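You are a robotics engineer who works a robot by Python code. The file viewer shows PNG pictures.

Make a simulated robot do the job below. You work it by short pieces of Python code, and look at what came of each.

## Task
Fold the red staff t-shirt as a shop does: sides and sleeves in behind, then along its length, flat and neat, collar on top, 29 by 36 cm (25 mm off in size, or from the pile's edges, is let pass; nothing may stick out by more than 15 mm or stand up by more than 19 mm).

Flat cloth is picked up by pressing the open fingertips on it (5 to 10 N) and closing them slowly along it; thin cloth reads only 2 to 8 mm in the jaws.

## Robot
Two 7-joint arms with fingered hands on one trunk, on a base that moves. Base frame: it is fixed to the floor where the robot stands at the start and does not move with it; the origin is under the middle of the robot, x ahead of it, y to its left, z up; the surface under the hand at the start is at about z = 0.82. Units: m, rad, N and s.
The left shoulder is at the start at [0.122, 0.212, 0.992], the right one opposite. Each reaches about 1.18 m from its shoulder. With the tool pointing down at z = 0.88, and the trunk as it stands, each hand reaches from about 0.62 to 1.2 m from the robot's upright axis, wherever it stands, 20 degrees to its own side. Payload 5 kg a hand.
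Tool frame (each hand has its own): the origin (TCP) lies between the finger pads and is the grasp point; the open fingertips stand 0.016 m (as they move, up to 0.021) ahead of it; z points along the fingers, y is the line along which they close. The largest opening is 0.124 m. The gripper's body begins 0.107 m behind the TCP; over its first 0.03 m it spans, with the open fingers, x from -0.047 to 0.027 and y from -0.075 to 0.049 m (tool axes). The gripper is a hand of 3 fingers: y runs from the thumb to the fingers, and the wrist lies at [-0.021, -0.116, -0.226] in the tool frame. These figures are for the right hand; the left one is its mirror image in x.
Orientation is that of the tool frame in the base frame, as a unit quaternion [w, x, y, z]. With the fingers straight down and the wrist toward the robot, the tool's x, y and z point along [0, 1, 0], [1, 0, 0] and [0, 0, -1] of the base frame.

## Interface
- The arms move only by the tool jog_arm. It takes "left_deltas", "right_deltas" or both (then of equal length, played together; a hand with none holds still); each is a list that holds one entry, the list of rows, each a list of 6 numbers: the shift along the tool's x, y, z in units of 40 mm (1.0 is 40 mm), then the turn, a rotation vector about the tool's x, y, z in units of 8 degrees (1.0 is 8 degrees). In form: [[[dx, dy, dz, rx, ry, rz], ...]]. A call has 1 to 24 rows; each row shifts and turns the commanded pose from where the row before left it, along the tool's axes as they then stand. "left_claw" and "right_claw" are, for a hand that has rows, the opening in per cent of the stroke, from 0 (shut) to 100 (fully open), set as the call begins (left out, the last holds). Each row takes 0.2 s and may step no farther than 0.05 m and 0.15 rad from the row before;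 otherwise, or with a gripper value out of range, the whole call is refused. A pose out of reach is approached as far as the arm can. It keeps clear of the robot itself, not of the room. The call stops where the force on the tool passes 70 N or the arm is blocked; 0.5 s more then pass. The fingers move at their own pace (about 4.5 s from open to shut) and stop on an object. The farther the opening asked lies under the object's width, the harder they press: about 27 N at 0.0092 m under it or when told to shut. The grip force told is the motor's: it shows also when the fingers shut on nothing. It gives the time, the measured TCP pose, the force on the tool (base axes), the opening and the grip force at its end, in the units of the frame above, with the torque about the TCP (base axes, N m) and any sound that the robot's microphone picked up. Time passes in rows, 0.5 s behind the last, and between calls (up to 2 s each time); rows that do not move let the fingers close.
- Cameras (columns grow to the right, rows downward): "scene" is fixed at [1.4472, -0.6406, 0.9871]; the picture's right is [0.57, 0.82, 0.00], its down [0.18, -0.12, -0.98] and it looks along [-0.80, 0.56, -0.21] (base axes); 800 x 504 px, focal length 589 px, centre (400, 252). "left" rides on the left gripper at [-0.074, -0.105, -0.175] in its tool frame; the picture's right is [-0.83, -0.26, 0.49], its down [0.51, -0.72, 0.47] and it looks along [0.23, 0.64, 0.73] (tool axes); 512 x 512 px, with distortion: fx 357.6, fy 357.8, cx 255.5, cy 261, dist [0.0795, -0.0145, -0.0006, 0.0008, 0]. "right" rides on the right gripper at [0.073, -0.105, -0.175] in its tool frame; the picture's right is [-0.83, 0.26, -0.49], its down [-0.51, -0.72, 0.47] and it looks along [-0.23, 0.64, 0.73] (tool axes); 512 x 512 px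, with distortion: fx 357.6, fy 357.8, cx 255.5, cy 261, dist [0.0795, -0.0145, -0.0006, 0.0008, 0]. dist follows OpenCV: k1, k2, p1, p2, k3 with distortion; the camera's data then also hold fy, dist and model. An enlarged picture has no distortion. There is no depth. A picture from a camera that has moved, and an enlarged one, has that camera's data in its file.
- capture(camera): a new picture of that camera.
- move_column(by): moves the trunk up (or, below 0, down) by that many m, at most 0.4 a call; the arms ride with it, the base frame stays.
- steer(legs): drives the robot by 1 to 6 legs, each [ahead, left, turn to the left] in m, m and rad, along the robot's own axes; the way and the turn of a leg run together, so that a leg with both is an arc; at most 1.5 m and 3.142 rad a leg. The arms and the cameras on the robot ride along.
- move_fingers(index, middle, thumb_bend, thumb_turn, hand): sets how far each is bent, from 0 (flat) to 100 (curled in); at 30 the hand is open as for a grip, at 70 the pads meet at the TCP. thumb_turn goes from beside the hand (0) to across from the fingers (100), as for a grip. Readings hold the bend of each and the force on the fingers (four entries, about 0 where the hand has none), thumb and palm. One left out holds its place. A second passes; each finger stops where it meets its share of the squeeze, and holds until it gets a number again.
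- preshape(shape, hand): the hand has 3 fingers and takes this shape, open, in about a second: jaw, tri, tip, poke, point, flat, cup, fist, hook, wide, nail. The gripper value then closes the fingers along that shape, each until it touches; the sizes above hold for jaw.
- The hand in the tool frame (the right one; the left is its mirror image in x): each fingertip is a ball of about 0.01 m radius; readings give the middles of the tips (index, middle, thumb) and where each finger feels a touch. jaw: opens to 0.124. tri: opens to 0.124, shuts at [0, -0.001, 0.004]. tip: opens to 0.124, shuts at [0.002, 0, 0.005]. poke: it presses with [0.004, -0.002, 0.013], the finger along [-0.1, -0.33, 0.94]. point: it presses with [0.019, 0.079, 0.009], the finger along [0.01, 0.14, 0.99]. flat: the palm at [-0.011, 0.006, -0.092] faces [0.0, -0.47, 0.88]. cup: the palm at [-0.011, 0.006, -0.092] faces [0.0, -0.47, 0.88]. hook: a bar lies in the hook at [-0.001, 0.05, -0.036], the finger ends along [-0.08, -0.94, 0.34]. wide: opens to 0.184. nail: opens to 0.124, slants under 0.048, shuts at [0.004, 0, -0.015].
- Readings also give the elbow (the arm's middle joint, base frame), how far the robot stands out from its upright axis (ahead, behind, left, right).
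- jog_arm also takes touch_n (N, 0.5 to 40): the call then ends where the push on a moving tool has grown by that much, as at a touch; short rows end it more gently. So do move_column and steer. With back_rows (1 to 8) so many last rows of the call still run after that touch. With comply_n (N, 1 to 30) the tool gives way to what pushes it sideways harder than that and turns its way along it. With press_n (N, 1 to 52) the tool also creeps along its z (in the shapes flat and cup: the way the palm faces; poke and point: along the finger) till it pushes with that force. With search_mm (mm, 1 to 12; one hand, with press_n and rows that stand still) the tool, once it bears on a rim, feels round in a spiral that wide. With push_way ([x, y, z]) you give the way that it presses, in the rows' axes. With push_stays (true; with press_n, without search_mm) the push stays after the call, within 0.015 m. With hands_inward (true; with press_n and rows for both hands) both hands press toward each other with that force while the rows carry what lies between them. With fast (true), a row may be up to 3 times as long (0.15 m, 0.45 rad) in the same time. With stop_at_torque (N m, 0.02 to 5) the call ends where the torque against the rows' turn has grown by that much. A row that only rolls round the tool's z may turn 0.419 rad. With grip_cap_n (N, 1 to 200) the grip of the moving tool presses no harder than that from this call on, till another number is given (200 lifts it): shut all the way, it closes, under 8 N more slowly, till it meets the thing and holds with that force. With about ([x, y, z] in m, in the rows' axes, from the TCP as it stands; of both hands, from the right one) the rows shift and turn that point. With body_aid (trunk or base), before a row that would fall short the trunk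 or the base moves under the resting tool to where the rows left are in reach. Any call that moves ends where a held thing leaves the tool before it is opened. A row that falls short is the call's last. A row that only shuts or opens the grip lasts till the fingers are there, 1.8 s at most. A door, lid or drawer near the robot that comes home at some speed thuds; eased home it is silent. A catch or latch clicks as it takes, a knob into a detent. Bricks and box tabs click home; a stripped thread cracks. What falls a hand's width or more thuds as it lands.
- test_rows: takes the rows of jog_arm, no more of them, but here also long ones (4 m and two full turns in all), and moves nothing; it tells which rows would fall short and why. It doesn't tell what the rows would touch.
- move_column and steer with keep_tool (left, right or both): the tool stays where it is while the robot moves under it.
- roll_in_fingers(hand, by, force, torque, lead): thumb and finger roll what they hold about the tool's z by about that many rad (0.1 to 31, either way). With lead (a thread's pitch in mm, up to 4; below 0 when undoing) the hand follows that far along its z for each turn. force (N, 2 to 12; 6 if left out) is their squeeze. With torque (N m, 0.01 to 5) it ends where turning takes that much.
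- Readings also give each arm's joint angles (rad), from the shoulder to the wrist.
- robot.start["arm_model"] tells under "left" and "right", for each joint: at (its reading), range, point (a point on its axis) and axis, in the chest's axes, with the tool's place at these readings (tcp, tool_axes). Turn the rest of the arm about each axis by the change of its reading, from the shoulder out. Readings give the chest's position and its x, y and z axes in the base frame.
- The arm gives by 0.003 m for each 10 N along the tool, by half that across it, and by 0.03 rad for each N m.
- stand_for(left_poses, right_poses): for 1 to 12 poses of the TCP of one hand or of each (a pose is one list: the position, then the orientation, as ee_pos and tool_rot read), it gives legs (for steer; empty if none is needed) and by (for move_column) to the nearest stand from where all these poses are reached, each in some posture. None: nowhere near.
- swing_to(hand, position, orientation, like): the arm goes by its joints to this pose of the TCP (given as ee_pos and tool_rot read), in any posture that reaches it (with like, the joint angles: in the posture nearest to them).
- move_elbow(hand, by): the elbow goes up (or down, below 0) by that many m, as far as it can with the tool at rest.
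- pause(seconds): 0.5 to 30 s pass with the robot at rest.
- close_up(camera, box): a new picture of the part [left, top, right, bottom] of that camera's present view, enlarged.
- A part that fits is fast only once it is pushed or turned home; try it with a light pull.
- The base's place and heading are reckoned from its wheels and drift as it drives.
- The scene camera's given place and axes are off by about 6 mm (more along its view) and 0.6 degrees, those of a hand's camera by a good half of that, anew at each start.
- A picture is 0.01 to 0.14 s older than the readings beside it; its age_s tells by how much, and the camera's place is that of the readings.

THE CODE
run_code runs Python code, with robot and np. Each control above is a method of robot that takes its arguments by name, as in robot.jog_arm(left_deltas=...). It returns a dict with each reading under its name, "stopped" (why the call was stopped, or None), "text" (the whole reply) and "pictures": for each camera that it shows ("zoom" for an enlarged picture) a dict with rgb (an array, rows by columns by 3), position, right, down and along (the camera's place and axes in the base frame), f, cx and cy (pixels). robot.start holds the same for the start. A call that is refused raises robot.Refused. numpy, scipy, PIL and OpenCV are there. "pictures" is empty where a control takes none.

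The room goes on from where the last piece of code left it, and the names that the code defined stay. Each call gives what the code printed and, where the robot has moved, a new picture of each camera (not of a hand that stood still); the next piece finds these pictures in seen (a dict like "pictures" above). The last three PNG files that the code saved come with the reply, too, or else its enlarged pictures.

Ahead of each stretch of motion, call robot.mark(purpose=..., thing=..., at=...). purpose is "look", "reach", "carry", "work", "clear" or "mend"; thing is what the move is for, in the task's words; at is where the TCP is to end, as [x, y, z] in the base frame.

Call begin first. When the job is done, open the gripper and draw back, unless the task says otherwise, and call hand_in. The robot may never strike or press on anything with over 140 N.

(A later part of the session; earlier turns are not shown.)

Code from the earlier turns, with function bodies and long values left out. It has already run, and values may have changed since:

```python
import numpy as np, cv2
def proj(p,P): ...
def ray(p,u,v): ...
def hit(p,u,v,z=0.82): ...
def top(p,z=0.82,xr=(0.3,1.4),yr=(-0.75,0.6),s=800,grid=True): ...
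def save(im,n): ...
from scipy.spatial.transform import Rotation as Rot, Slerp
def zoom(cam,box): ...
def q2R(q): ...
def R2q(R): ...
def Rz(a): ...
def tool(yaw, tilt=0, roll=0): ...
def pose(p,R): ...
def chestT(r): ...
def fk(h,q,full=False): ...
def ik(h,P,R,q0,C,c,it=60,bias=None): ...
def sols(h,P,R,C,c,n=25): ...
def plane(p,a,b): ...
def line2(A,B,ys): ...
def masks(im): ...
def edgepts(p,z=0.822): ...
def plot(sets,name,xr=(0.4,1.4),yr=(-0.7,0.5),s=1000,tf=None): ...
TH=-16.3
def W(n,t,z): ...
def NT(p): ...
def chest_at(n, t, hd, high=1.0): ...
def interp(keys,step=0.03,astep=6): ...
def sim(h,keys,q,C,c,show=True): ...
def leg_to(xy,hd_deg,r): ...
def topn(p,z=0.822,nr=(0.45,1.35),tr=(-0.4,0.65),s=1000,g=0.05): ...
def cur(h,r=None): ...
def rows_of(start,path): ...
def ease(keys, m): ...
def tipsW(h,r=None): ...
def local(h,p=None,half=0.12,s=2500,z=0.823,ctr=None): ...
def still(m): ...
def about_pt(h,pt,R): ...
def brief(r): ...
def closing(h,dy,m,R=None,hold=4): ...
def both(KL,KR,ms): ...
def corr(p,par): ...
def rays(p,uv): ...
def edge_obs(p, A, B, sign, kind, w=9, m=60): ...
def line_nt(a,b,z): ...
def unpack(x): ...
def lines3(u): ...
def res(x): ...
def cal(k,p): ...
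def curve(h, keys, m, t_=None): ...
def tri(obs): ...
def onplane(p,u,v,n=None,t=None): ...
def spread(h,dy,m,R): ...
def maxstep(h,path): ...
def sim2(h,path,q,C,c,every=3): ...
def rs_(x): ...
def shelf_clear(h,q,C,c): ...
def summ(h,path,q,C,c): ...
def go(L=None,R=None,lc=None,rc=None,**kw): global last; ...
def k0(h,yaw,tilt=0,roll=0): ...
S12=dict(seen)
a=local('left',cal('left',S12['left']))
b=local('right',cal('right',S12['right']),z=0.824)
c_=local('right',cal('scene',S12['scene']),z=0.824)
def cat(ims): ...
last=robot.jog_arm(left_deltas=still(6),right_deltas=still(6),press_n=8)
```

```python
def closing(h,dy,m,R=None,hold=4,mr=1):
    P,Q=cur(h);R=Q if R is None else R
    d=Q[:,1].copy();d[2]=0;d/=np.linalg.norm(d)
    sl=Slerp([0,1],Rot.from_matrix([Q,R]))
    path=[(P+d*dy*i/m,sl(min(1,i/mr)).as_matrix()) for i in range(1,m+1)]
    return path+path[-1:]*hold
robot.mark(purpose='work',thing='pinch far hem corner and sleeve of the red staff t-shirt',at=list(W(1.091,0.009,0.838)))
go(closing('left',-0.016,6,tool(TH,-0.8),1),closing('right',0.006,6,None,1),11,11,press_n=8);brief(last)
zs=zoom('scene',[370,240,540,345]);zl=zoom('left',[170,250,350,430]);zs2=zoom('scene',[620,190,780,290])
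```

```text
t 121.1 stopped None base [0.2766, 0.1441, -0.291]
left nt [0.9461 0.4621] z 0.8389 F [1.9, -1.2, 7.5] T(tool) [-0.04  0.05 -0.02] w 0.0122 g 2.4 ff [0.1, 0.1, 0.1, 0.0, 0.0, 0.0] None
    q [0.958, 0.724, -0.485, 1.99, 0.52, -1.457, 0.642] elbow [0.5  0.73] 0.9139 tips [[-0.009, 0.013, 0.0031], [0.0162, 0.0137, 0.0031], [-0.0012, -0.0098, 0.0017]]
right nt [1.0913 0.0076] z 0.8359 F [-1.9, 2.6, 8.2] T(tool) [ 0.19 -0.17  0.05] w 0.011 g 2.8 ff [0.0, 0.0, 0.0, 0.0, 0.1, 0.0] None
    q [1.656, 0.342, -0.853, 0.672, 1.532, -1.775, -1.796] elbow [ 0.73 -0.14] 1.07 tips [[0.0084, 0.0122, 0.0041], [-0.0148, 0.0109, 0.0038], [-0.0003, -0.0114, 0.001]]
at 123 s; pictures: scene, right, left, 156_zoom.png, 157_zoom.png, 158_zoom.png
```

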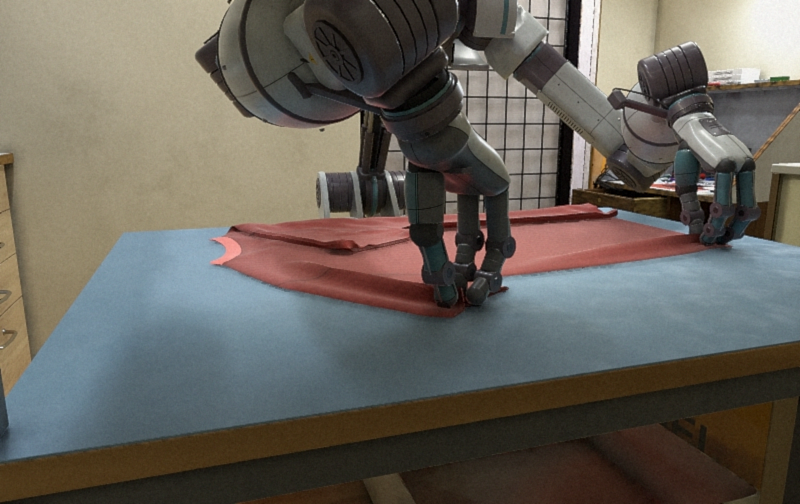

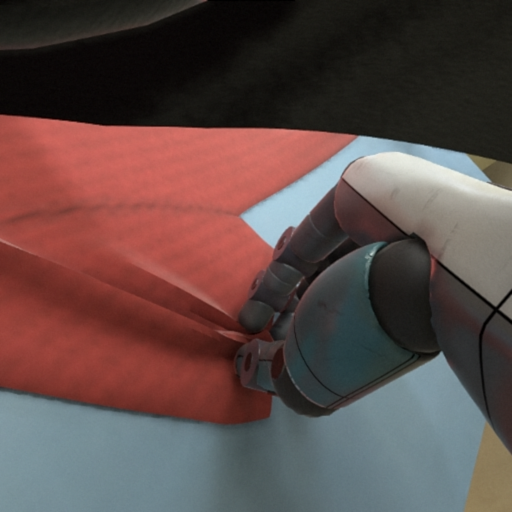

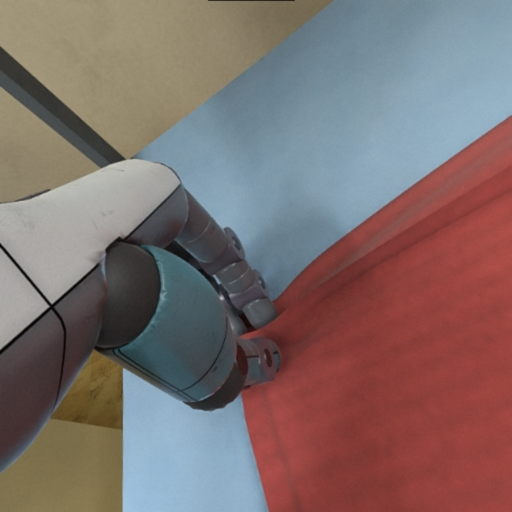

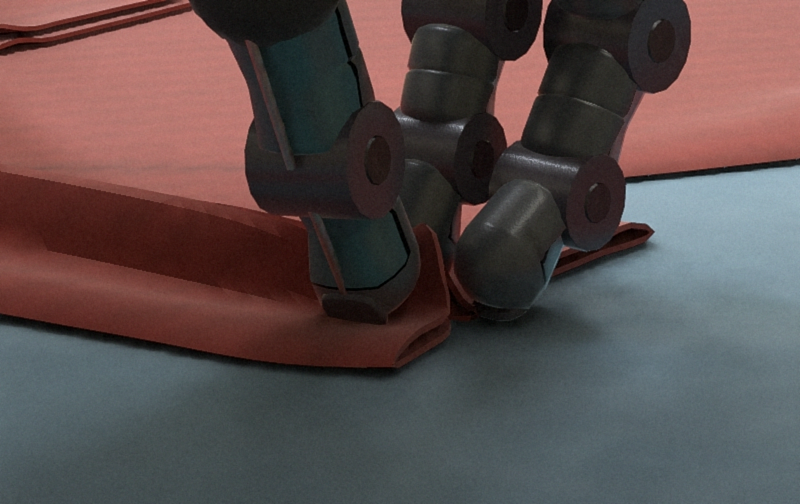

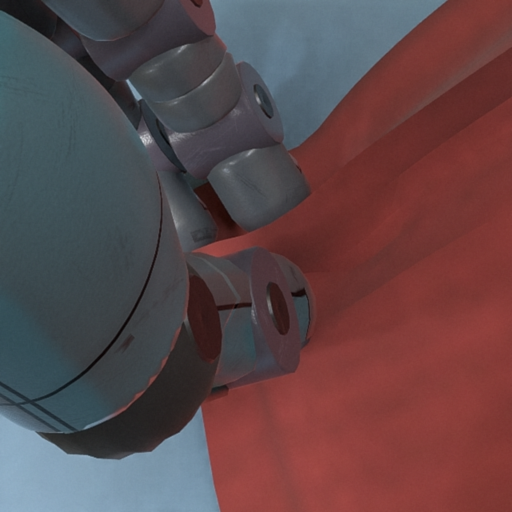

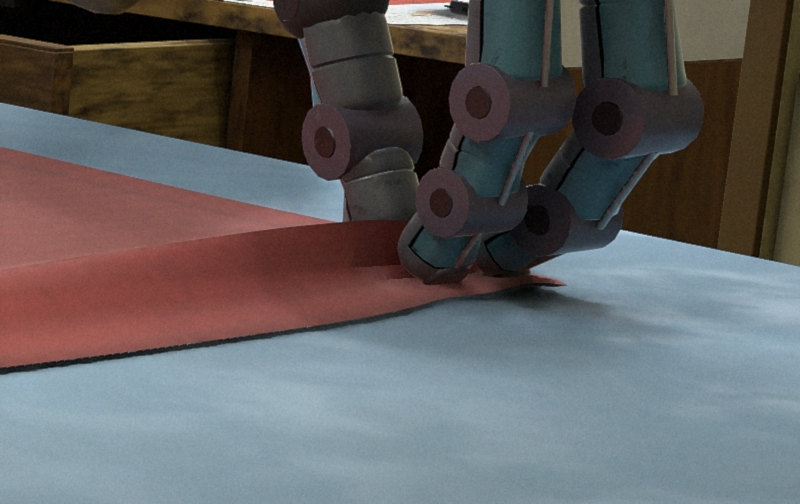

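```python
last=robot.jog_arm(left_deltas=still(4),right_deltas=still(4),left_claw=0,right_claw=0,press_n=7,grip_cap_n=14);brief(last)
KL=[k0('left',TH,-0.8),(0.5,0.943,0.462,0.852,TH,1,0),(1,0.932,0.462,0.868,TH,5,0)]
KR=[k0('right',TH+117,0.6),(0.4,1.078,0.007,0.856,TH+113,0,-8),(1,1.035,0.006,0.893,TH+103,0,-28)]
L=curve('left',KL,8);R=curve('right',KR,8)
C,c=chestT(last);summ('left',L,np.array(last['left_joint angles']),C,c);summ('right',R,np.array(last['right_joint angles']),C,c)
robot.mark(purpose='work',thing='fold far side and sleeve of the red staff t-shirt',at=list(W(0.765,0.005,0.865)))
go(L,R);brief(last)
zs=zoom('scene',[300,180,560,345]);zs2=zoom('scene',[580,170,780,295])
```

```text
t 126.7 stopped None base [0.2766, 0.1441, -0.291]
left nt [0.9453 0.4622] z 0.839 F [-0.2, -0.5, 8.8] T(tool) [ 0.07 -0.02  0.01] w 0.0068 g 13.9 ff [0.1, 0.0, 0.1, 0.0, 0.0, 0.0] None
    q [0.958, 0.726, -0.483, 1.99, 0.524, -1.459, 0.642] elbow [0.5  0.73] 0.9139 tips [[-0.0077, 0.0124, 0.0046], [0.0159, 0.0109, 0.0026], [-0.001, -0.0089, 0.0015]]
right nt [1.0914 0.0081] z 0.8361 F [-0.1, 3.3, 6.9] T(tool) [ 0.24 -0.19  0.1 ] w 0.0057 g 14.0 ff [0.0, 0.0, 0.1, 0.0, 0.0, 0.0] None
    q [1.656, 0.342, -0.853, 0.674, 1.532, -1.773, -1.794] elbow [ 0.73 -0.14] 1.07 tips [[0.0093, 0.0106, 0.0039], [-0.015, 0.0072, 0.0022], [0.0003, -0.009, 0.0019]]
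   left err 0.000 marg 0.42 elbow 1.99..2.09 shelf,table,cam [0.089 0.037 0.108] [2 0 0]
   right err 0.000 marg 0.25 elbow 0.74..1.55 shelf,table,cam [0.025 0.07  0.054] [7 0 2]
t 129.2 stopped None base [0.2766, 0.1441, -0.291]
left nt [0.9325 0.4619] z 0.8625 F [0.3, -0.9, -0.1] T(tool) [ 0.06  0.08 -0.03] w 0.0065 g 14.4 ff [0.1, 0.0, 0.0, 0.0, 0.0, 0.0] None
    q [0.915, 0.756, -0.454, 2.087, 0.471, -1.436, 0.681] elbow [0.48 0.74] 0.9148 tips [[-0.0077, 0.0124, 0.0046], [0.0152, 0.0104, 0.0033], [-0.001, -0.0089, 0.0015]]
right nt [1.0357 0.0053] z 0.889 F [-2.3, 2.0, -0.5] T(tool) [ 0.33 -0.42  0.19] w 0.0057 g 14.5 ff [0.1, 0.0, 0.1, 0.0, 0.0, 0.1] None
    q [1.279, 0.695, -0.616, 1.553, 1.497, -1.309, -1.489] elbow [ 0.58 -0.29] 0.9818 tips [[0.0093, 0.0106, 0.0039], [-0.015, 0.0072, 0.0022], [0.0003, -0.009, 0.0019]]
at 129 s; pictures: scene, right, left, 162_zoom.png, 163_zoom.png
```

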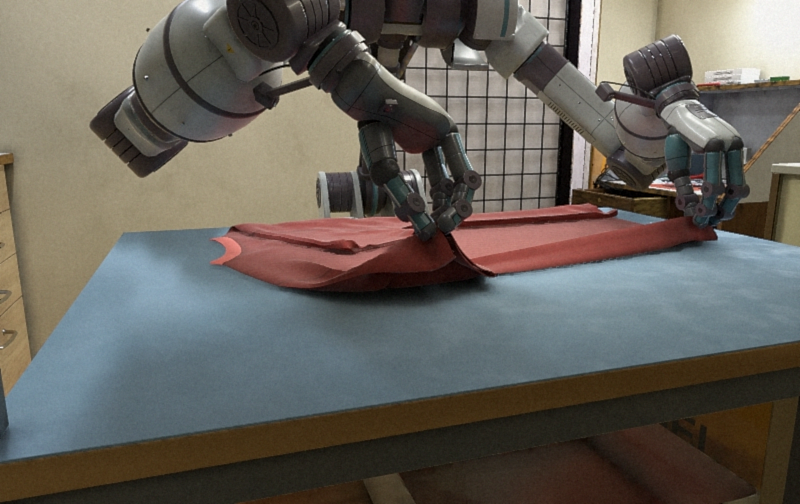

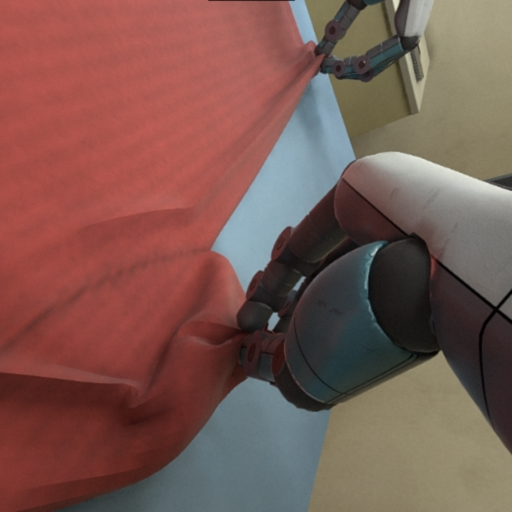

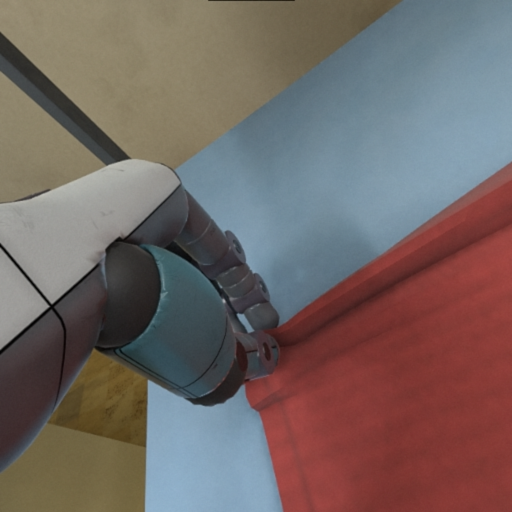

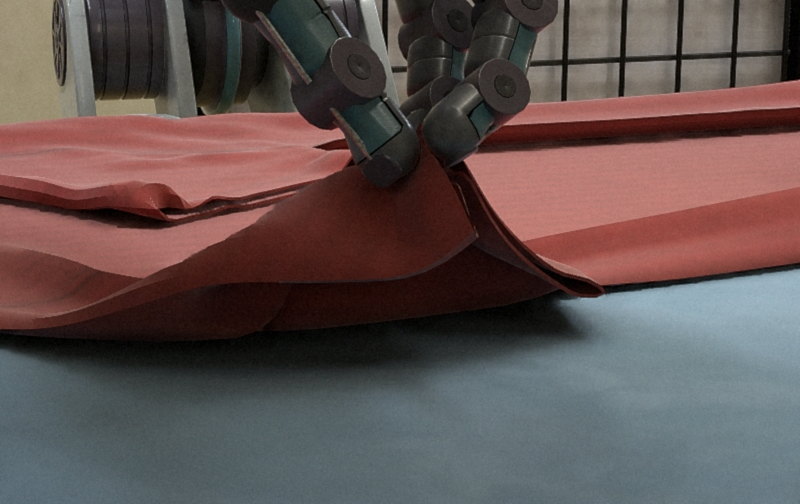

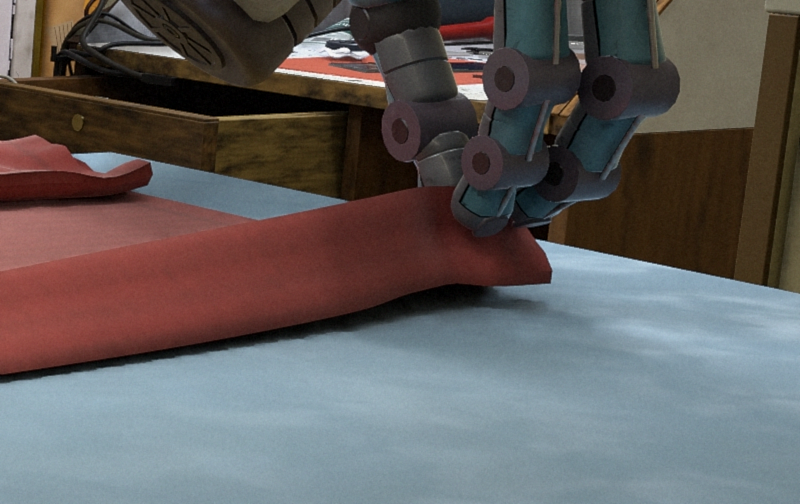

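```python
KL=[k0('left',TH,5),(0.35,0.905,0.462,0.888,TH,14,0),(0.7,0.876,0.462,0.888,TH,27,0),(1,0.877,0.462,0.857,TH,35,0)]
KR=[k0('right',TH+103,0,-28),(0.18,0.985,0.005,0.94,TH+94,0,-41),(0.42,0.915,0.004,0.985,TH+85,0,-43),(0.72,0.825,0.004,0.95,TH+74,0,-42),(1,0.768,0.004,0.868,TH+66,0,-42)]
L=curve('left',KL,20);R=curve('right',KR,20)
C,c=chestT(last);ql=summ('left',L,np.array(last['left_joint angles']),C,c);qr=summ('right',R,np.array(last['right_joint angles']),C,c)
print(maxstep('right',R))
tx=robot.test_rows(left_deltas=[rows_of(cur('left'),L)],right_deltas=[rows_of(cur('right'),R)])['text'];print(tx)
```

```text
left err 0.000 marg 0.16 elbow 2.10..2.35 shelf,table,cam [0.108 0.046 0.108] [ 0 19  0]
   right err 0.000 marg 0.00 elbow 1.63..2.51 shelf,table,cam [0.018 0.07  0.077] [ 2 19  0]
(np.float64(0.021216052143957848), np.float64(0.06955343644008247))
every row is in reach
left fingertips at the last pose, as now bent (base frame): [[0.98, 0.187, 0.86], [0.985, 0.209, 0.861], [0.965, 0.198, 0.85]]
right fingertips at the last pose, as now bent (base frame): [[0.742, -0.201, 0.859], [0.753, -0.215, 0.876], [0.733, -0.219, 0.866]]
at 129 s; pictures: scene
```

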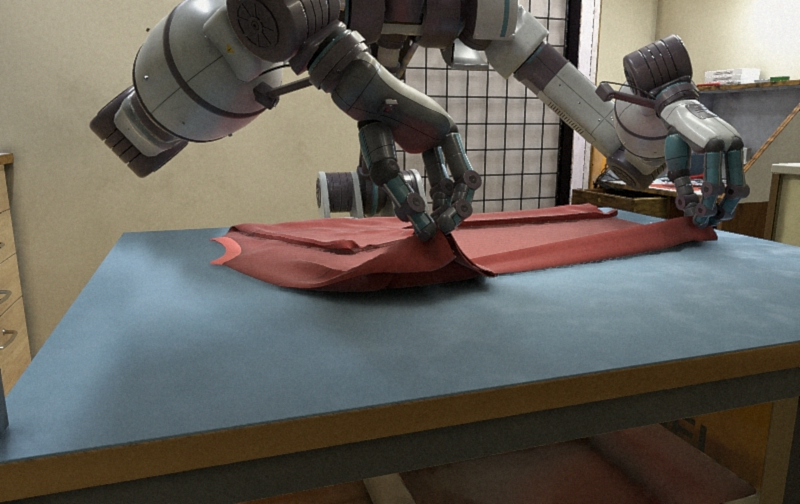

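```python
go(L,R);brief(last)
zs=zoom('scene',[190,170,490,330]);zs2=zoom('scene',[460,160,760,310])
```

```text
t 133.8 stopped None base [0.2766, 0.1441, -0.291]
left nt [0.8766 0.462 ] z 0.8579 F [-0.3, -0.2, 0.0] T(tool) [-0.03  0.04 -0.02] w 0.0065 g 14.1 ff [0.0, 0.0, 0.0, 0.0, 0.0, 0.0] None
    q [0.433, 0.782, -0.319, 2.307, -0.175, -0.932, 0.93] elbow [0.31 0.75] 0.8799 tips [[-0.0077, 0.0124, 0.0046], [0.0152, 0.0104, 0.0033], [-0.001, -0.0089, 0.0015]]
right nt [0.7675 0.0039] z 0.8679 F [-2.4, 1.4, -0.9] T(tool) [-0.01 -0.45  0.24] w 0.0053 g 14.3 ff [0.0, 0.0, 0.1, 0.0, 0.0, 0.1] None
    q [0.501, 0.965, -0.391, 2.512, 0.426, -1.049, -0.382] elbow [ 0.33 -0.38] 0.946 tips [[0.0094, 0.01, 0.0038], [-0.015, 0.0072, 0.0022], [-0.0004, -0.0079, 0.001]]
at 134 s; pictures: scene, right, left, 168_zoom.png, 169_zoom.png
```

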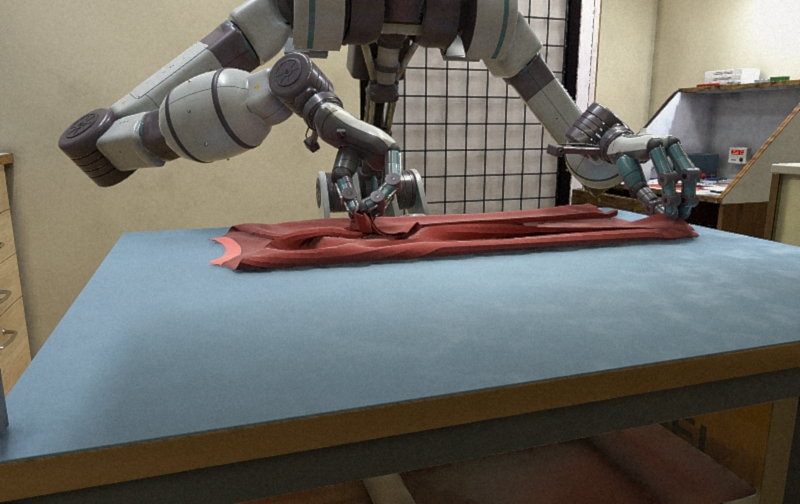

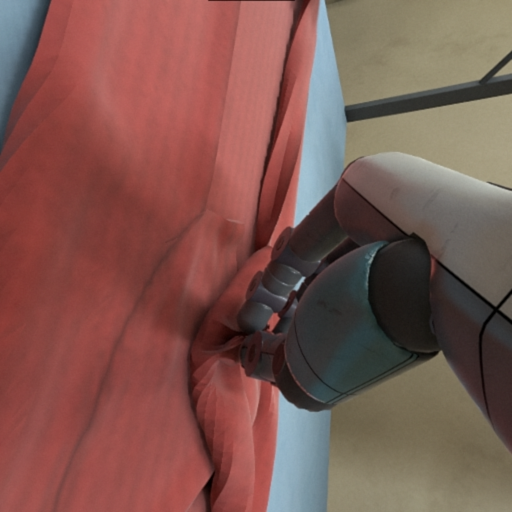

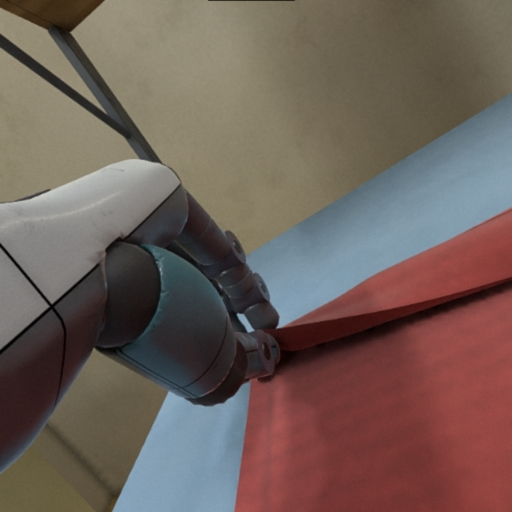

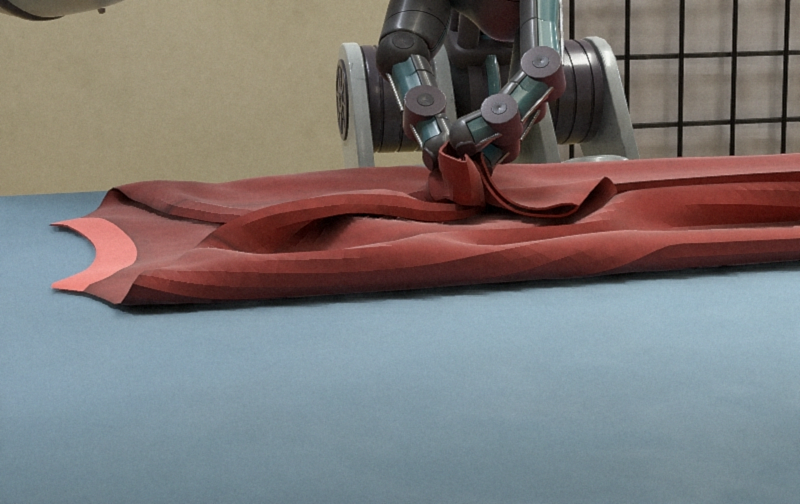

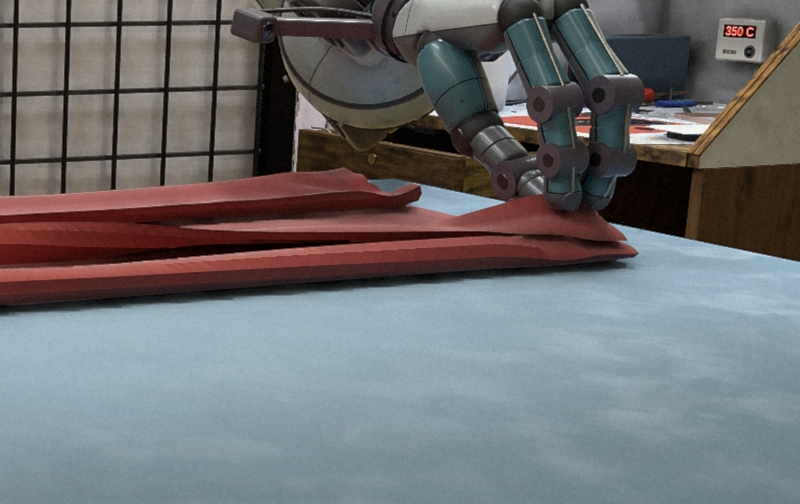

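```python
S13=dict(seen)
def fold_far(zs,us,z=0.8235):
    # lower outline of the cloth in an enlarged scene picture, laid on a plane
    p=cal('scene',zs);f=cv2.GaussianBlur(p['rgb'],(0,0),1.2).astype(float);out=[]
    for u in us:
        col=f[:,u];m=(col[:,0]>col[:,2]*1.25)&(col[:,0]>col[:,1]*1.3)
        v=np.nonzero(m)[0]
        if len(v): out.append(NT(hit(p,u,v.max(),z)).round(3))
    return np.array(out)
print(fold_far(zs,range(125,800,75)).T);print(fold_far(zs2,range(10,640,70)).T)
save(topn(cal('scene',zs),z=0.83,nr=(0.55,1.0),tr=(-0.25,0.25),s=1800,g=0.02),'a.png')
z3=zoom('scene',[250,195,450,290]);save(z3['rgb'],'b.png')
```

```text
[[ 0.881  0.892  0.895  0.894  0.896  0.897  0.897  0.894  0.9  ]
 [-0.18  -0.149 -0.118 -0.084 -0.05  -0.015  0.021  0.06   0.096]]
[[0.897 0.897 0.896 0.897 0.896 0.896 0.895 0.896 0.899]
 [0.101 0.138 0.177 0.217 0.259 0.302 0.347 0.392 0.437]]
at 134 s; pictures: a.png, b.png
```

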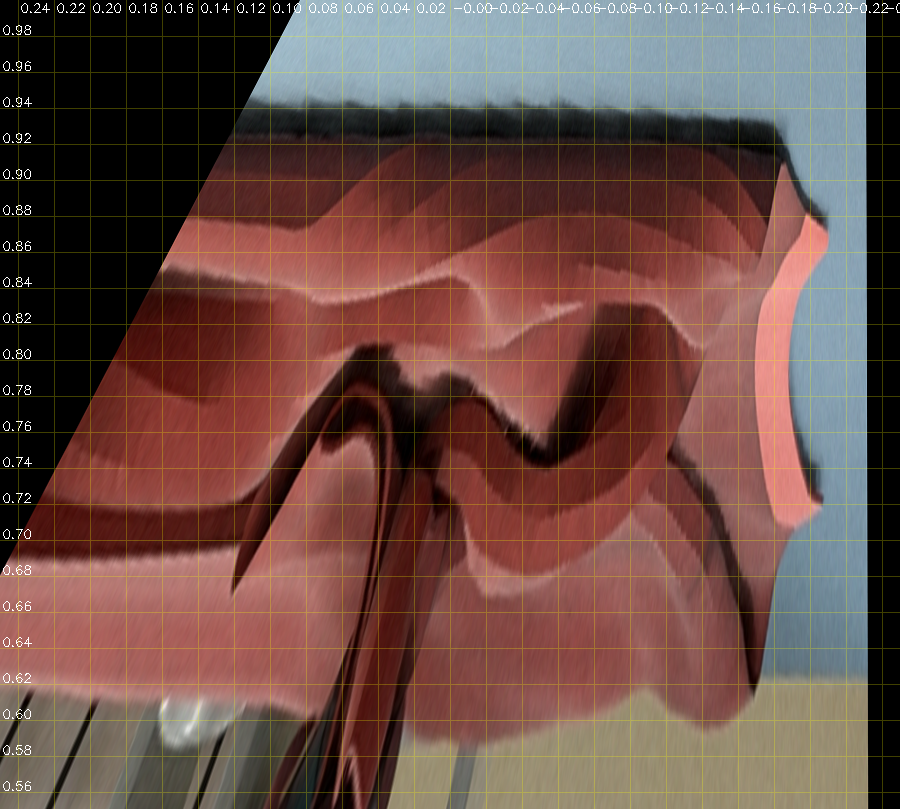

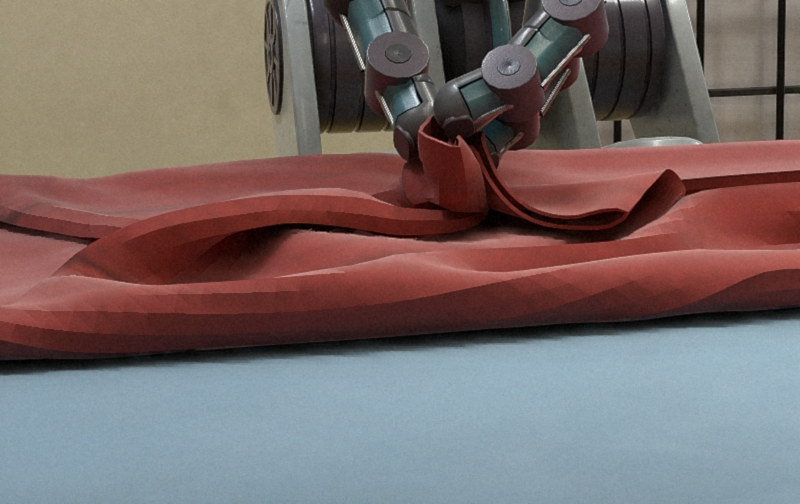

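```python
robot.mark(purpose='work',thing='lay the far sleeve of the red staff t-shirt straight',at=list(W(0.747,0.0,0.86)))
last=robot.move_column(by=0.10,keep_tool='both');brief(last);assert not last['stopped']
KR=[k0('right',TH+66,0,-42),(1,0.748,0.0,0.861,TH+62,0,-48)]
R=curve('right',KR,6)
tx=robot.test_rows(right_deltas=[rows_of(cur('right'),R)])['text'];print(tx);assert tx.startswith('every')
go(R=R);brief(last)
zs=zoom('scene',[190,170,490,330]);zs2=zoom('scene',[460,160,760,310]);z3=zoom('scene',[250,195,450,290])
print(fold_far(zs,range(125,800,75)).T);print(fold_far(zs2,range(10,640,70)).T)
```

```text
t 136.2 stopped None base [0.2766, 0.1441, -0.291]
left nt [0.8761 0.4619] z 0.8559 F [-0.3, -0.4, -0.1] T(tool) [-0.05  0.06 -0.04] w 0.0065 g 14.1 ff [0.1, 0.0, 0.0, 0.0, 0.1, 0.0] None
    q [0.218, 0.679, -0.391, 2.051, -0.347, -0.723, 1.011] elbow [0.28 0.72] 0.9571 tips [[-0.0077, 0.0124, 0.0046], [0.0152, 0.0104, 0.0033], [-0.001, -0.0089, 0.0015]]
right nt [0.7669 0.0042] z 0.8671 F [-2.3, 1.6, -0.7] T(tool) [ 0.02 -0.44  0.24] w 0.0053 g 13.6 ff [0.1, 0.0, 0.0, 0.0, 0.0, 0.1] None
    q [0.267, 0.89, -0.515, 2.279, 0.307, -0.843, -0.426] elbow [ 0.28 -0.36] 1.0238 tips [[0.0094, 0.01, 0.0038], [-0.015, 0.0072, 0.0022], [-0.0004, -0.0079, 0.001]]
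every row is in reach
right fingertips at the last pose, as now bent (base frame): [[0.724, -0.201, 0.852], [0.732, -0.214, 0.871], [0.714, -0.217, 0.86]]
t 138.0 stopped None base [0.2766, 0.1441, -0.291]
left nt [0.8766 0.4624] z 0.8568 F [-0.2, -0.3, -0.4] T(tool) [-0.07  0.03 -0.03] w 0.0065 g 14.4 ff [0.0, 0.0, 0.1, 0.0, 0.1, 0.0] None
    q [0.22, 0.679, -0.391, 2.053, -0.346, -0.724, 1.009] elbow [0.28 0.72] 0.958 tips [[-0.0077, 0.0124, 0.0046], [0.0152, 0.0104, 0.0033], [-0.001, -0.0089, 0.0015]]
right nt [ 7.49e-01 -5.00e-04] z 0.8613 F [-2.3, 1.6, -1.1] T(tool) [-0.03 -0.48  0.26] w 0.0053 g 14.1 ff [0.1, 0.0, 0.1, 0.0, 0.0, 0.0] None
    q [0.136, 0.815, -0.471, 2.318, 0.042, -0.85, -0.379] elbow [ 0.24 -0.33] 0.9981 tips [[0.0094, 0.01, 0.0038], [-0.015, 0.0072, 0.0022], [-0.0004, -0.0079, 0.001]]
[[ 0.881  0.89   0.893  0.892  0.892  0.895  0.897  0.896  0.896]
 [-0.18  -0.149 -0.117 -0.084 -0.049 -0.015  0.021  0.059  0.098]]
[[0.897 0.897 0.896 0.897 0.896 0.896 0.893 0.898 0.899]
 [0.101 0.138 0.177 0.217 0.259 0.302 0.349 0.39  0.437]]
at 138 s; pictures: scene, right, 175_zoom.png, 176_zoom.png, 177_zoom.png
```

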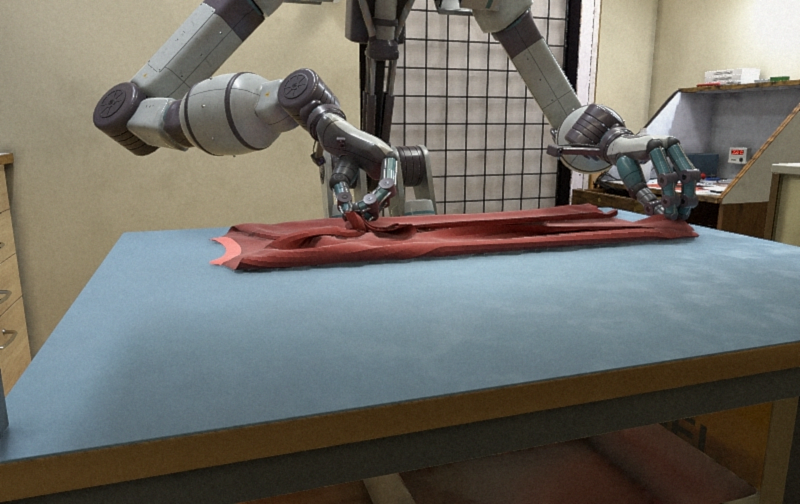

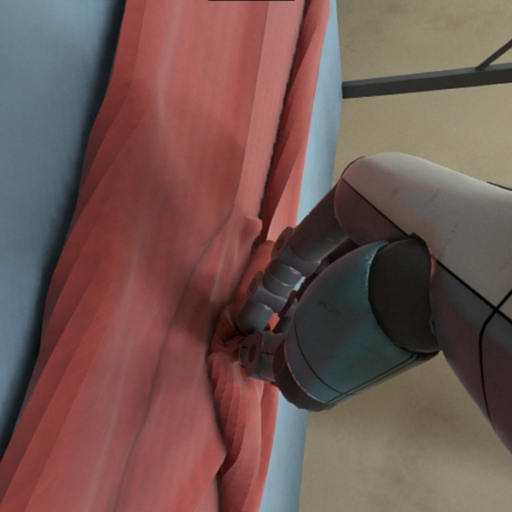

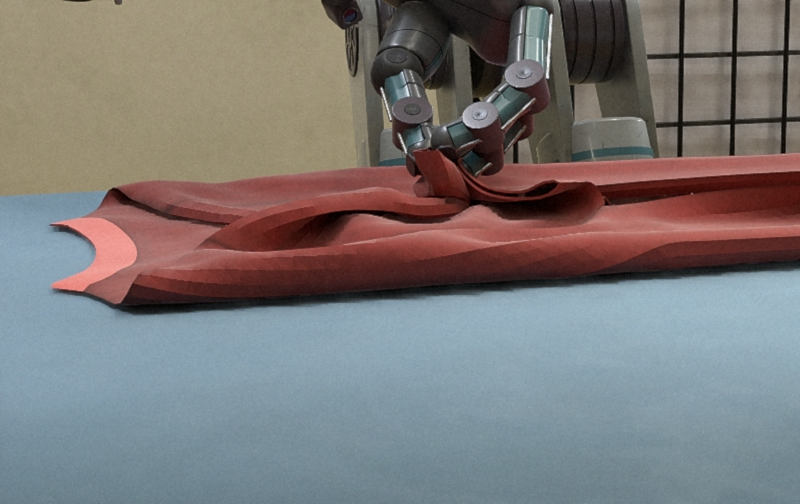

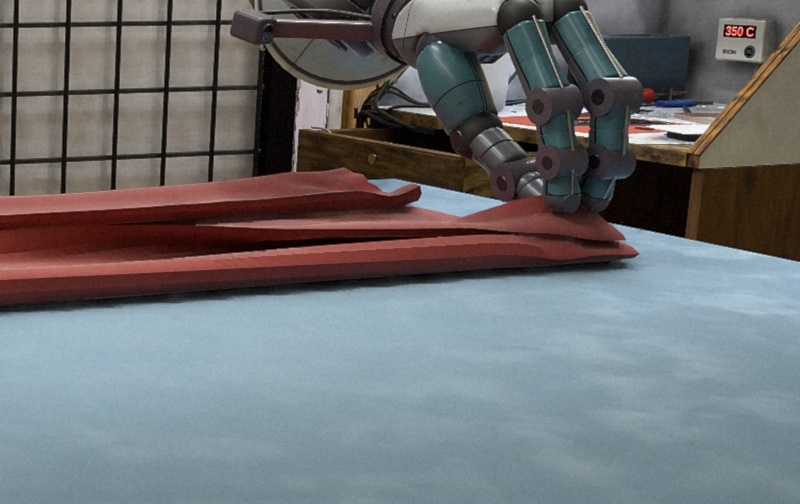

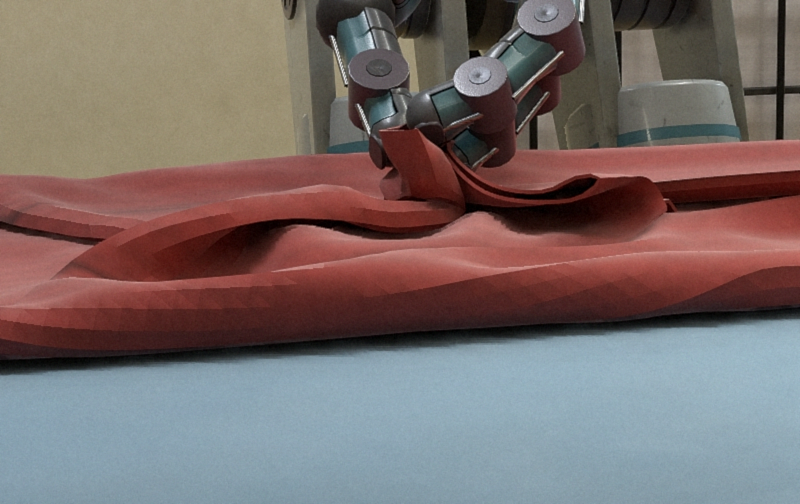

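```python
robot.mark(purpose='work',thing='lay the far edge and sleeve of the red staff t-shirt flat',at=list(W(0.79,0.462,0.855)))
KL=[k0('left',TH,35),(0.5,0.872,0.462,0.857,TH,21,0),(1,0.860,0.462,0.856,TH,5,0)]
KR=[k0('right',TH+62,0,-48),(0.6,0.745,-0.001,0.861,TH+62,0,-46),(1,0.732,-0.004,0.860,TH+62,0,-38)]
L1=curve('left',KL,7);R1=curve('right',KR,7)
KL=[(0,0.860,0.462,0.856,TH,5,0),(0.3,0.842,0.462,0.856,TH,-8,0),(1,0.788,0.462,0.855,TH,-12,0)]
KR=[(0,0.732,-0.004,0.860,TH+62,0,-38),(0.35,0.70,-0.012,0.866,TH+58,0,-22),(1,0.70,-0.09,0.93,TH+15,-10,0)]
L=L1+curve('left',KL,14);R=R1+curve('right',KR,14)
print(maxstep('right',R),maxstep('left',L))
tx=robot.test_rows(left_deltas=[rows_of(cur('left'),L)],right_deltas=[rows_of(cur('right'),R)])['text'];print(tx);assert tx.startswith('every')
go(L,R,24,24);brief(last)
zs=zoom('scene',[190,170,490,330]);zs2=zoom('scene',[460,160,760,310])
```

```text
(np.float64(0.014609572031543974), np.float64(0.1233497929799194)) (np.float64(0.006492098856481347), np.float64(0.09112064431389731))
every row is in reach
left fingertips at the last pose, as now bent (base frame): [[0.893, 0.212, 0.849], [0.899, 0.234, 0.85], [0.877, 0.224, 0.855]]
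right fingertips at the last pose, as now bent (base frame): [[0.656, -0.274, 0.924], [0.653, -0.298, 0.925], [0.638, -0.283, 0.929]]
t 142.8 stopped None base [0.2766, 0.1441, -0.291]
left nt [0.7883 0.4624] z 0.8558 F [0.2, 0.0, -0.1] T(tool) [ 0.02 -0.01  0.  ] w 0.0281 g 0.2 ff [0.0, 0.0, 0.0, 0.0, 0.1, 0.0] None
    q [0.565, 0.834, -0.546, 2.094, 0.586, -1.466, 0.747] elbow [0.39 0.77] 1.0271 tips [[-0.0091, 0.0248, 0.0043], [0.016, 0.024, 0.0046], [0.0, -0.0262, 0.0036]]
right nt [ 0.6998 -0.09  ] z 0.9298 F [-0.2, 0.5, -0.1] T(tool) [-0.05 -0.06  0.02] w 0.0296 g 0.1 ff [0.0, 0.0, 0.0, 0.0, 0.1, 0.1] None
    q [0.274, 0.965, -0.168, 2.325, 0.808, -1.433, 0.433] elbow [ 0.29 -0.39] 1.062 tips [[0.0091, 0.0245, 0.0043], [-0.0148, 0.0242, 0.0054], [-0.0001, -0.0258, 0.0037]]
at 143 s; pictures: scene, right, left, 181_zoom.png, 182_zoom.png
```

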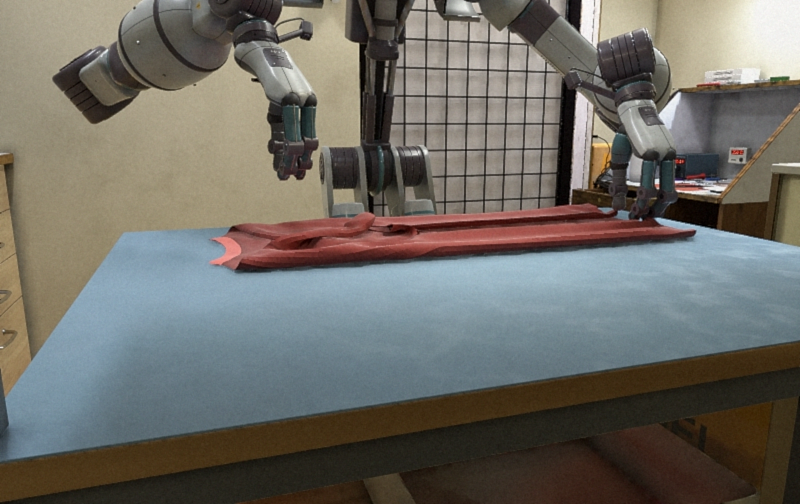

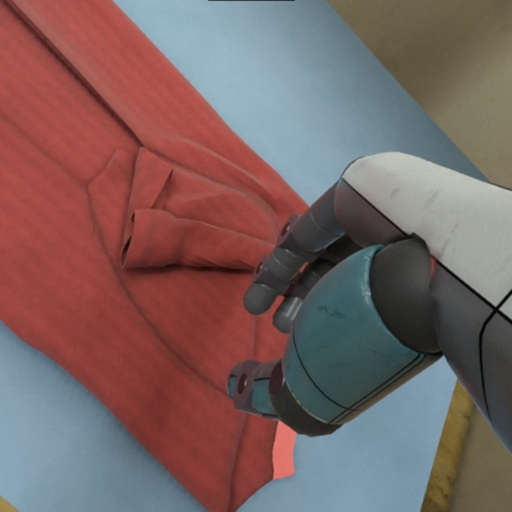

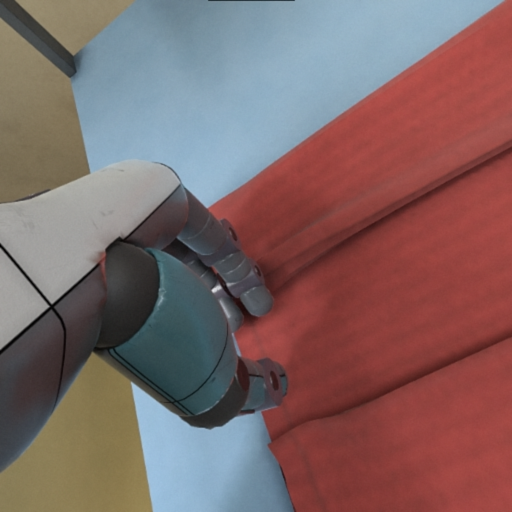

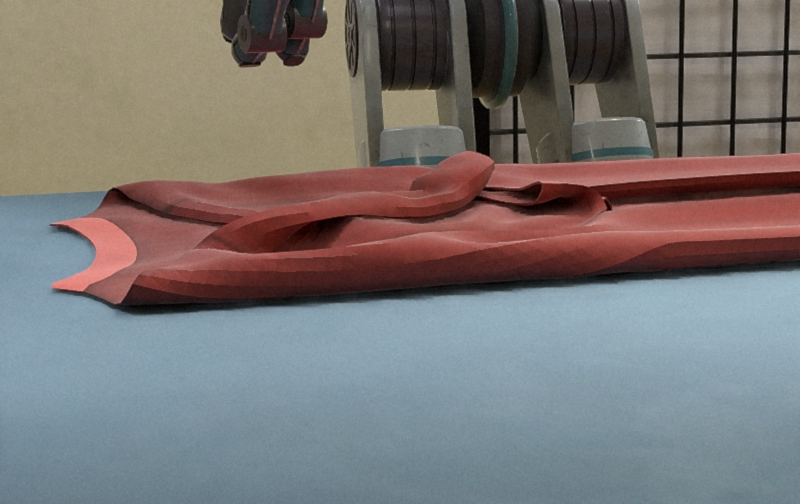

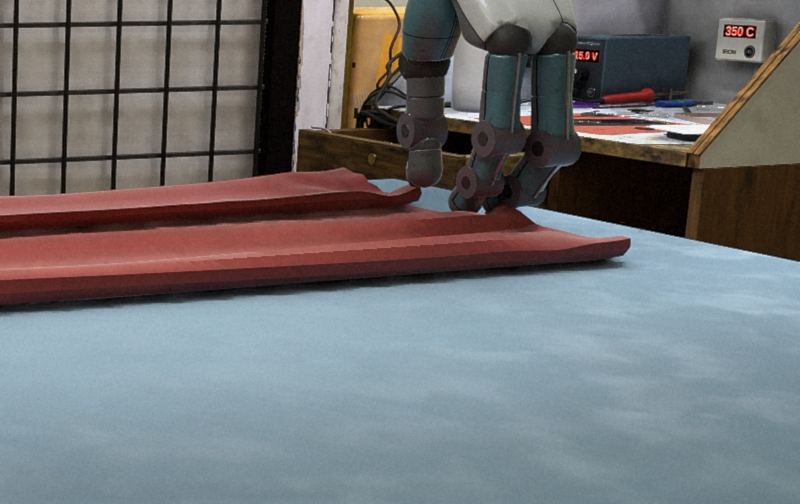

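```python
S14=dict(seen)
zr=zoom('right',[80,110,310,340])
save(topn(cal('right',S14['right']),z=0.831,nr=(0.57,1.0),tr=(-0.25,0.35),s=1900,g=0.02),'a.png')
save(zr['rgb'],'b.png')
save(topn(cal('left',S14['left']),z=0.829,nr=(0.6,1.0),tr=(0.15,0.58),s=1900,g=0.02),'c.png')
```

```text
at 143 s; pictures: a.png, b.png, c.png
```

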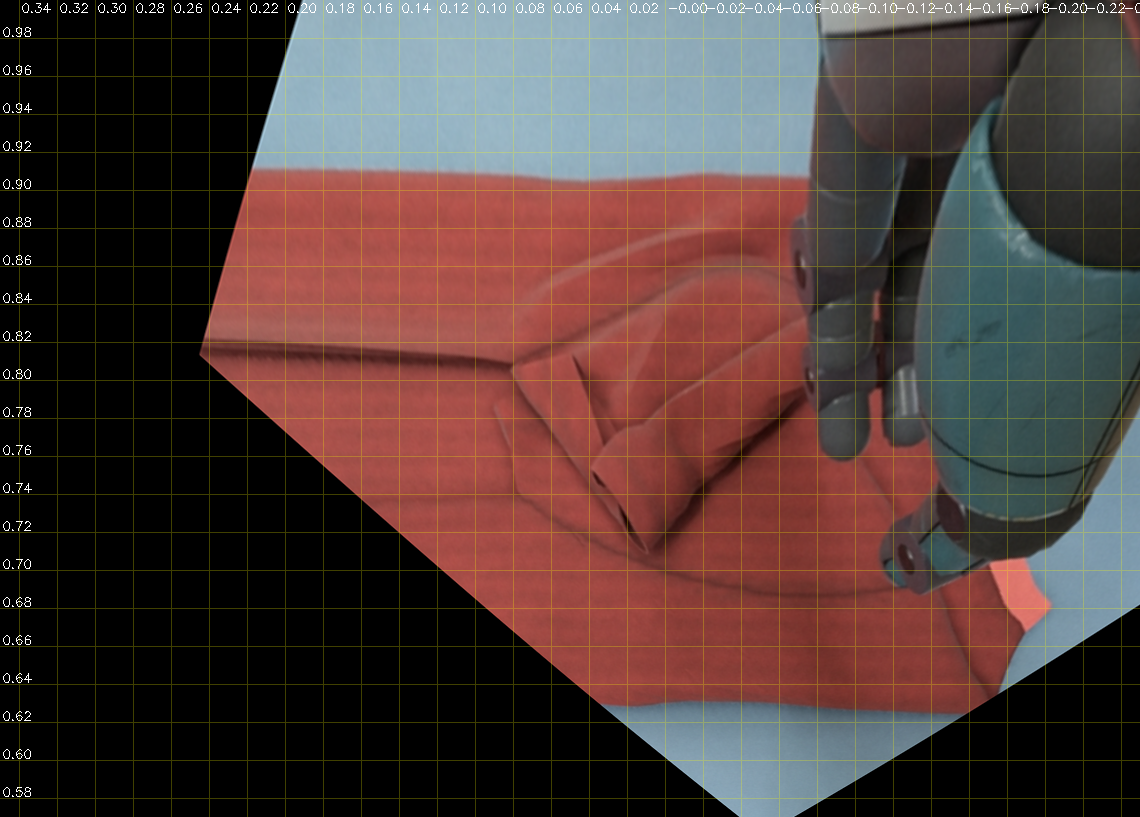

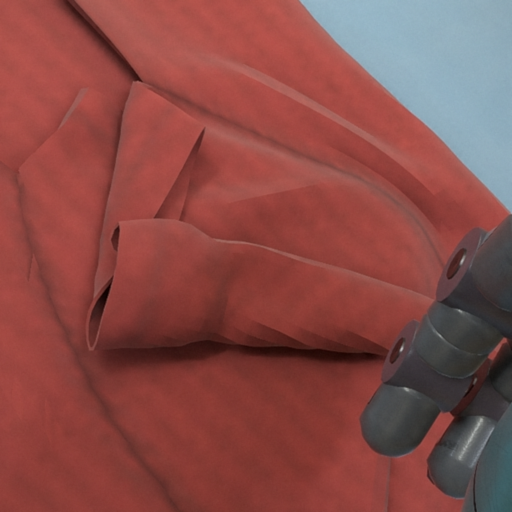

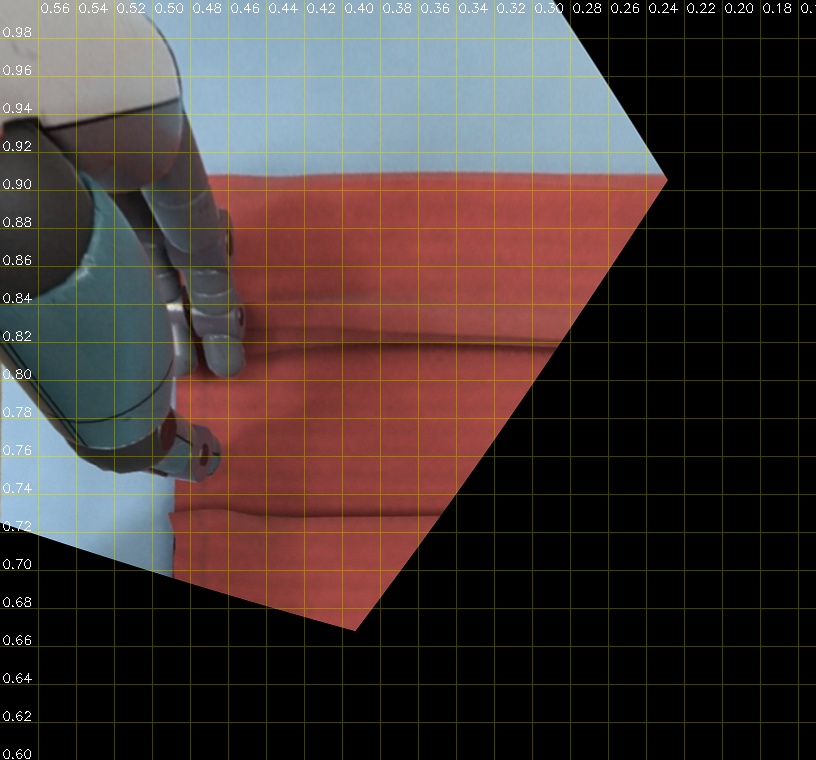

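```python
z3=zoom('scene',[300,200,440,260])
A=cal('right',zr);Cc=cal('scene',z3)
im=z3['rgb'].copy()
for (u,v),col in [((117,225),(0,255,0)),((93,348),(0,0,255)),((203,130),(255,255,0)),((137,82),(255,0,255)),((212,238),(0,255,255))]:
    for z in np.arange(0.83,0.871,0.01):
        q=proj(Cc,hit(A,u,v,z));cv2.circle(im,(int(q[0]),int(q[1])),3,col,-1)
    print((u,v),[NT(hit(A,u,v,z)).round(3) for z in (0.84,0.85,0.86)])
save(im,'a.png')
```

```text
(117, 225) [array([0.748, 0.036]), array([0.743, 0.033]), array([0.738, 0.031])]
(93, 348) [array([0.707, 0.008]), array([0.703, 0.006]), array([0.7  , 0.004])]
(203, 130) [array([0.806, 0.045]), array([0.799, 0.042]), array([0.792, 0.039])]
(137, 82) [array([0.8  , 0.076]), array([0.794, 0.072]), array([0.787, 0.068])]
(212, 238) [array([0.772, 0.01 ]), array([0.766, 0.008]), array([0.76 , 0.006])]
at 143 s; pictures: a.png
```

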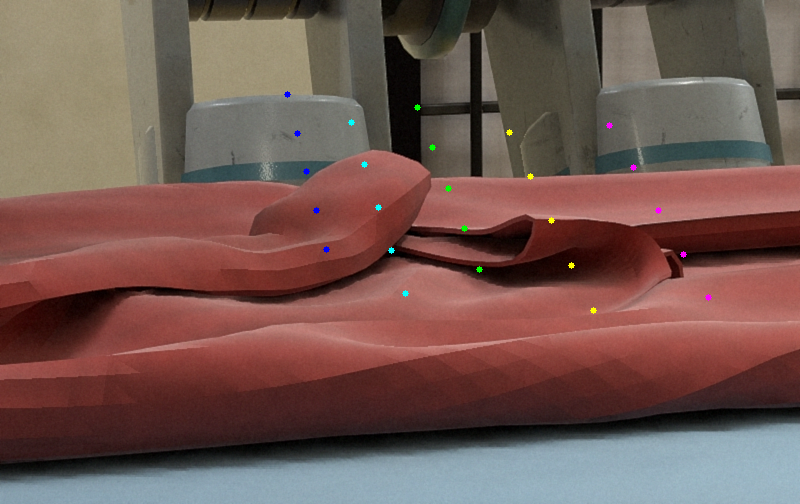

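```python
robot.mark(purpose='mend',thing='tip of the far sleeve of the red staff t-shirt',at=list(W(0.744,0.025,0.857)))
KR=[k0('right',TH+15,-10),(0.7,0.742,0.025,0.895,TH+62,-8,0),(1,0.744,0.026,0.857,TH+65,-8,0)]
KL=[k0('left',TH,-12),(0.4,0.78,0.462,0.885,TH,-8,0),(1,0.74,0.462,0.92,TH,-8,0)]
R=curve('right',KR,13);L=curve('left',KL,13);print(maxstep('right',R))
go(L,R);brief(last)
z3=zoom('scene',[290,185,450,265]);zr4=zoom('right',[140,220,340,420])
```

```text
(np.float64(0.0195212378044019), np.float64(0.12287194349183686))
t 146.0 stopped None base [0.2766, 0.1441, -0.291]
left nt [0.7397 0.4617] z 0.9197 F [0.0, 0.0, 0.0] T(tool) [-0.01 -0.01  0.  ] w 0.0281 g 0.1 ff [0.0, 0.0, 0.1, 0.1, 0.0, 0.0] None
    q [0.501, 0.923, -0.469, 2.304, 0.597, -1.524, 0.836] elbow [0.36 0.8 ] 1.054 tips [[-0.0091, 0.0248, 0.0043], [0.016, 0.024, 0.0046], [0.0, -0.0262, 0.0036]]
right nt [0.7438 0.0257] z 0.8568 F [-0.9, 1.2, 0.0] T(tool) [ 0.04 -0.22  0.12] w 0.0296 g 0.0 ff [0.1, 0.1, 0.0, 0.1, 0.0, 0.0] None
    q [0.572, 0.798, -0.539, 2.061, 1.061, -1.339, -0.401] elbow [ 0.39 -0.33] 1.017 tips [[0.0091, 0.0245, 0.0043], [-0.0148, 0.0242, 0.0054], [-0.0001, -0.0258, 0.0037]]
at 146 s; pictures: scene, right, left, 187_zoom.png, 188_zoom.png
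```

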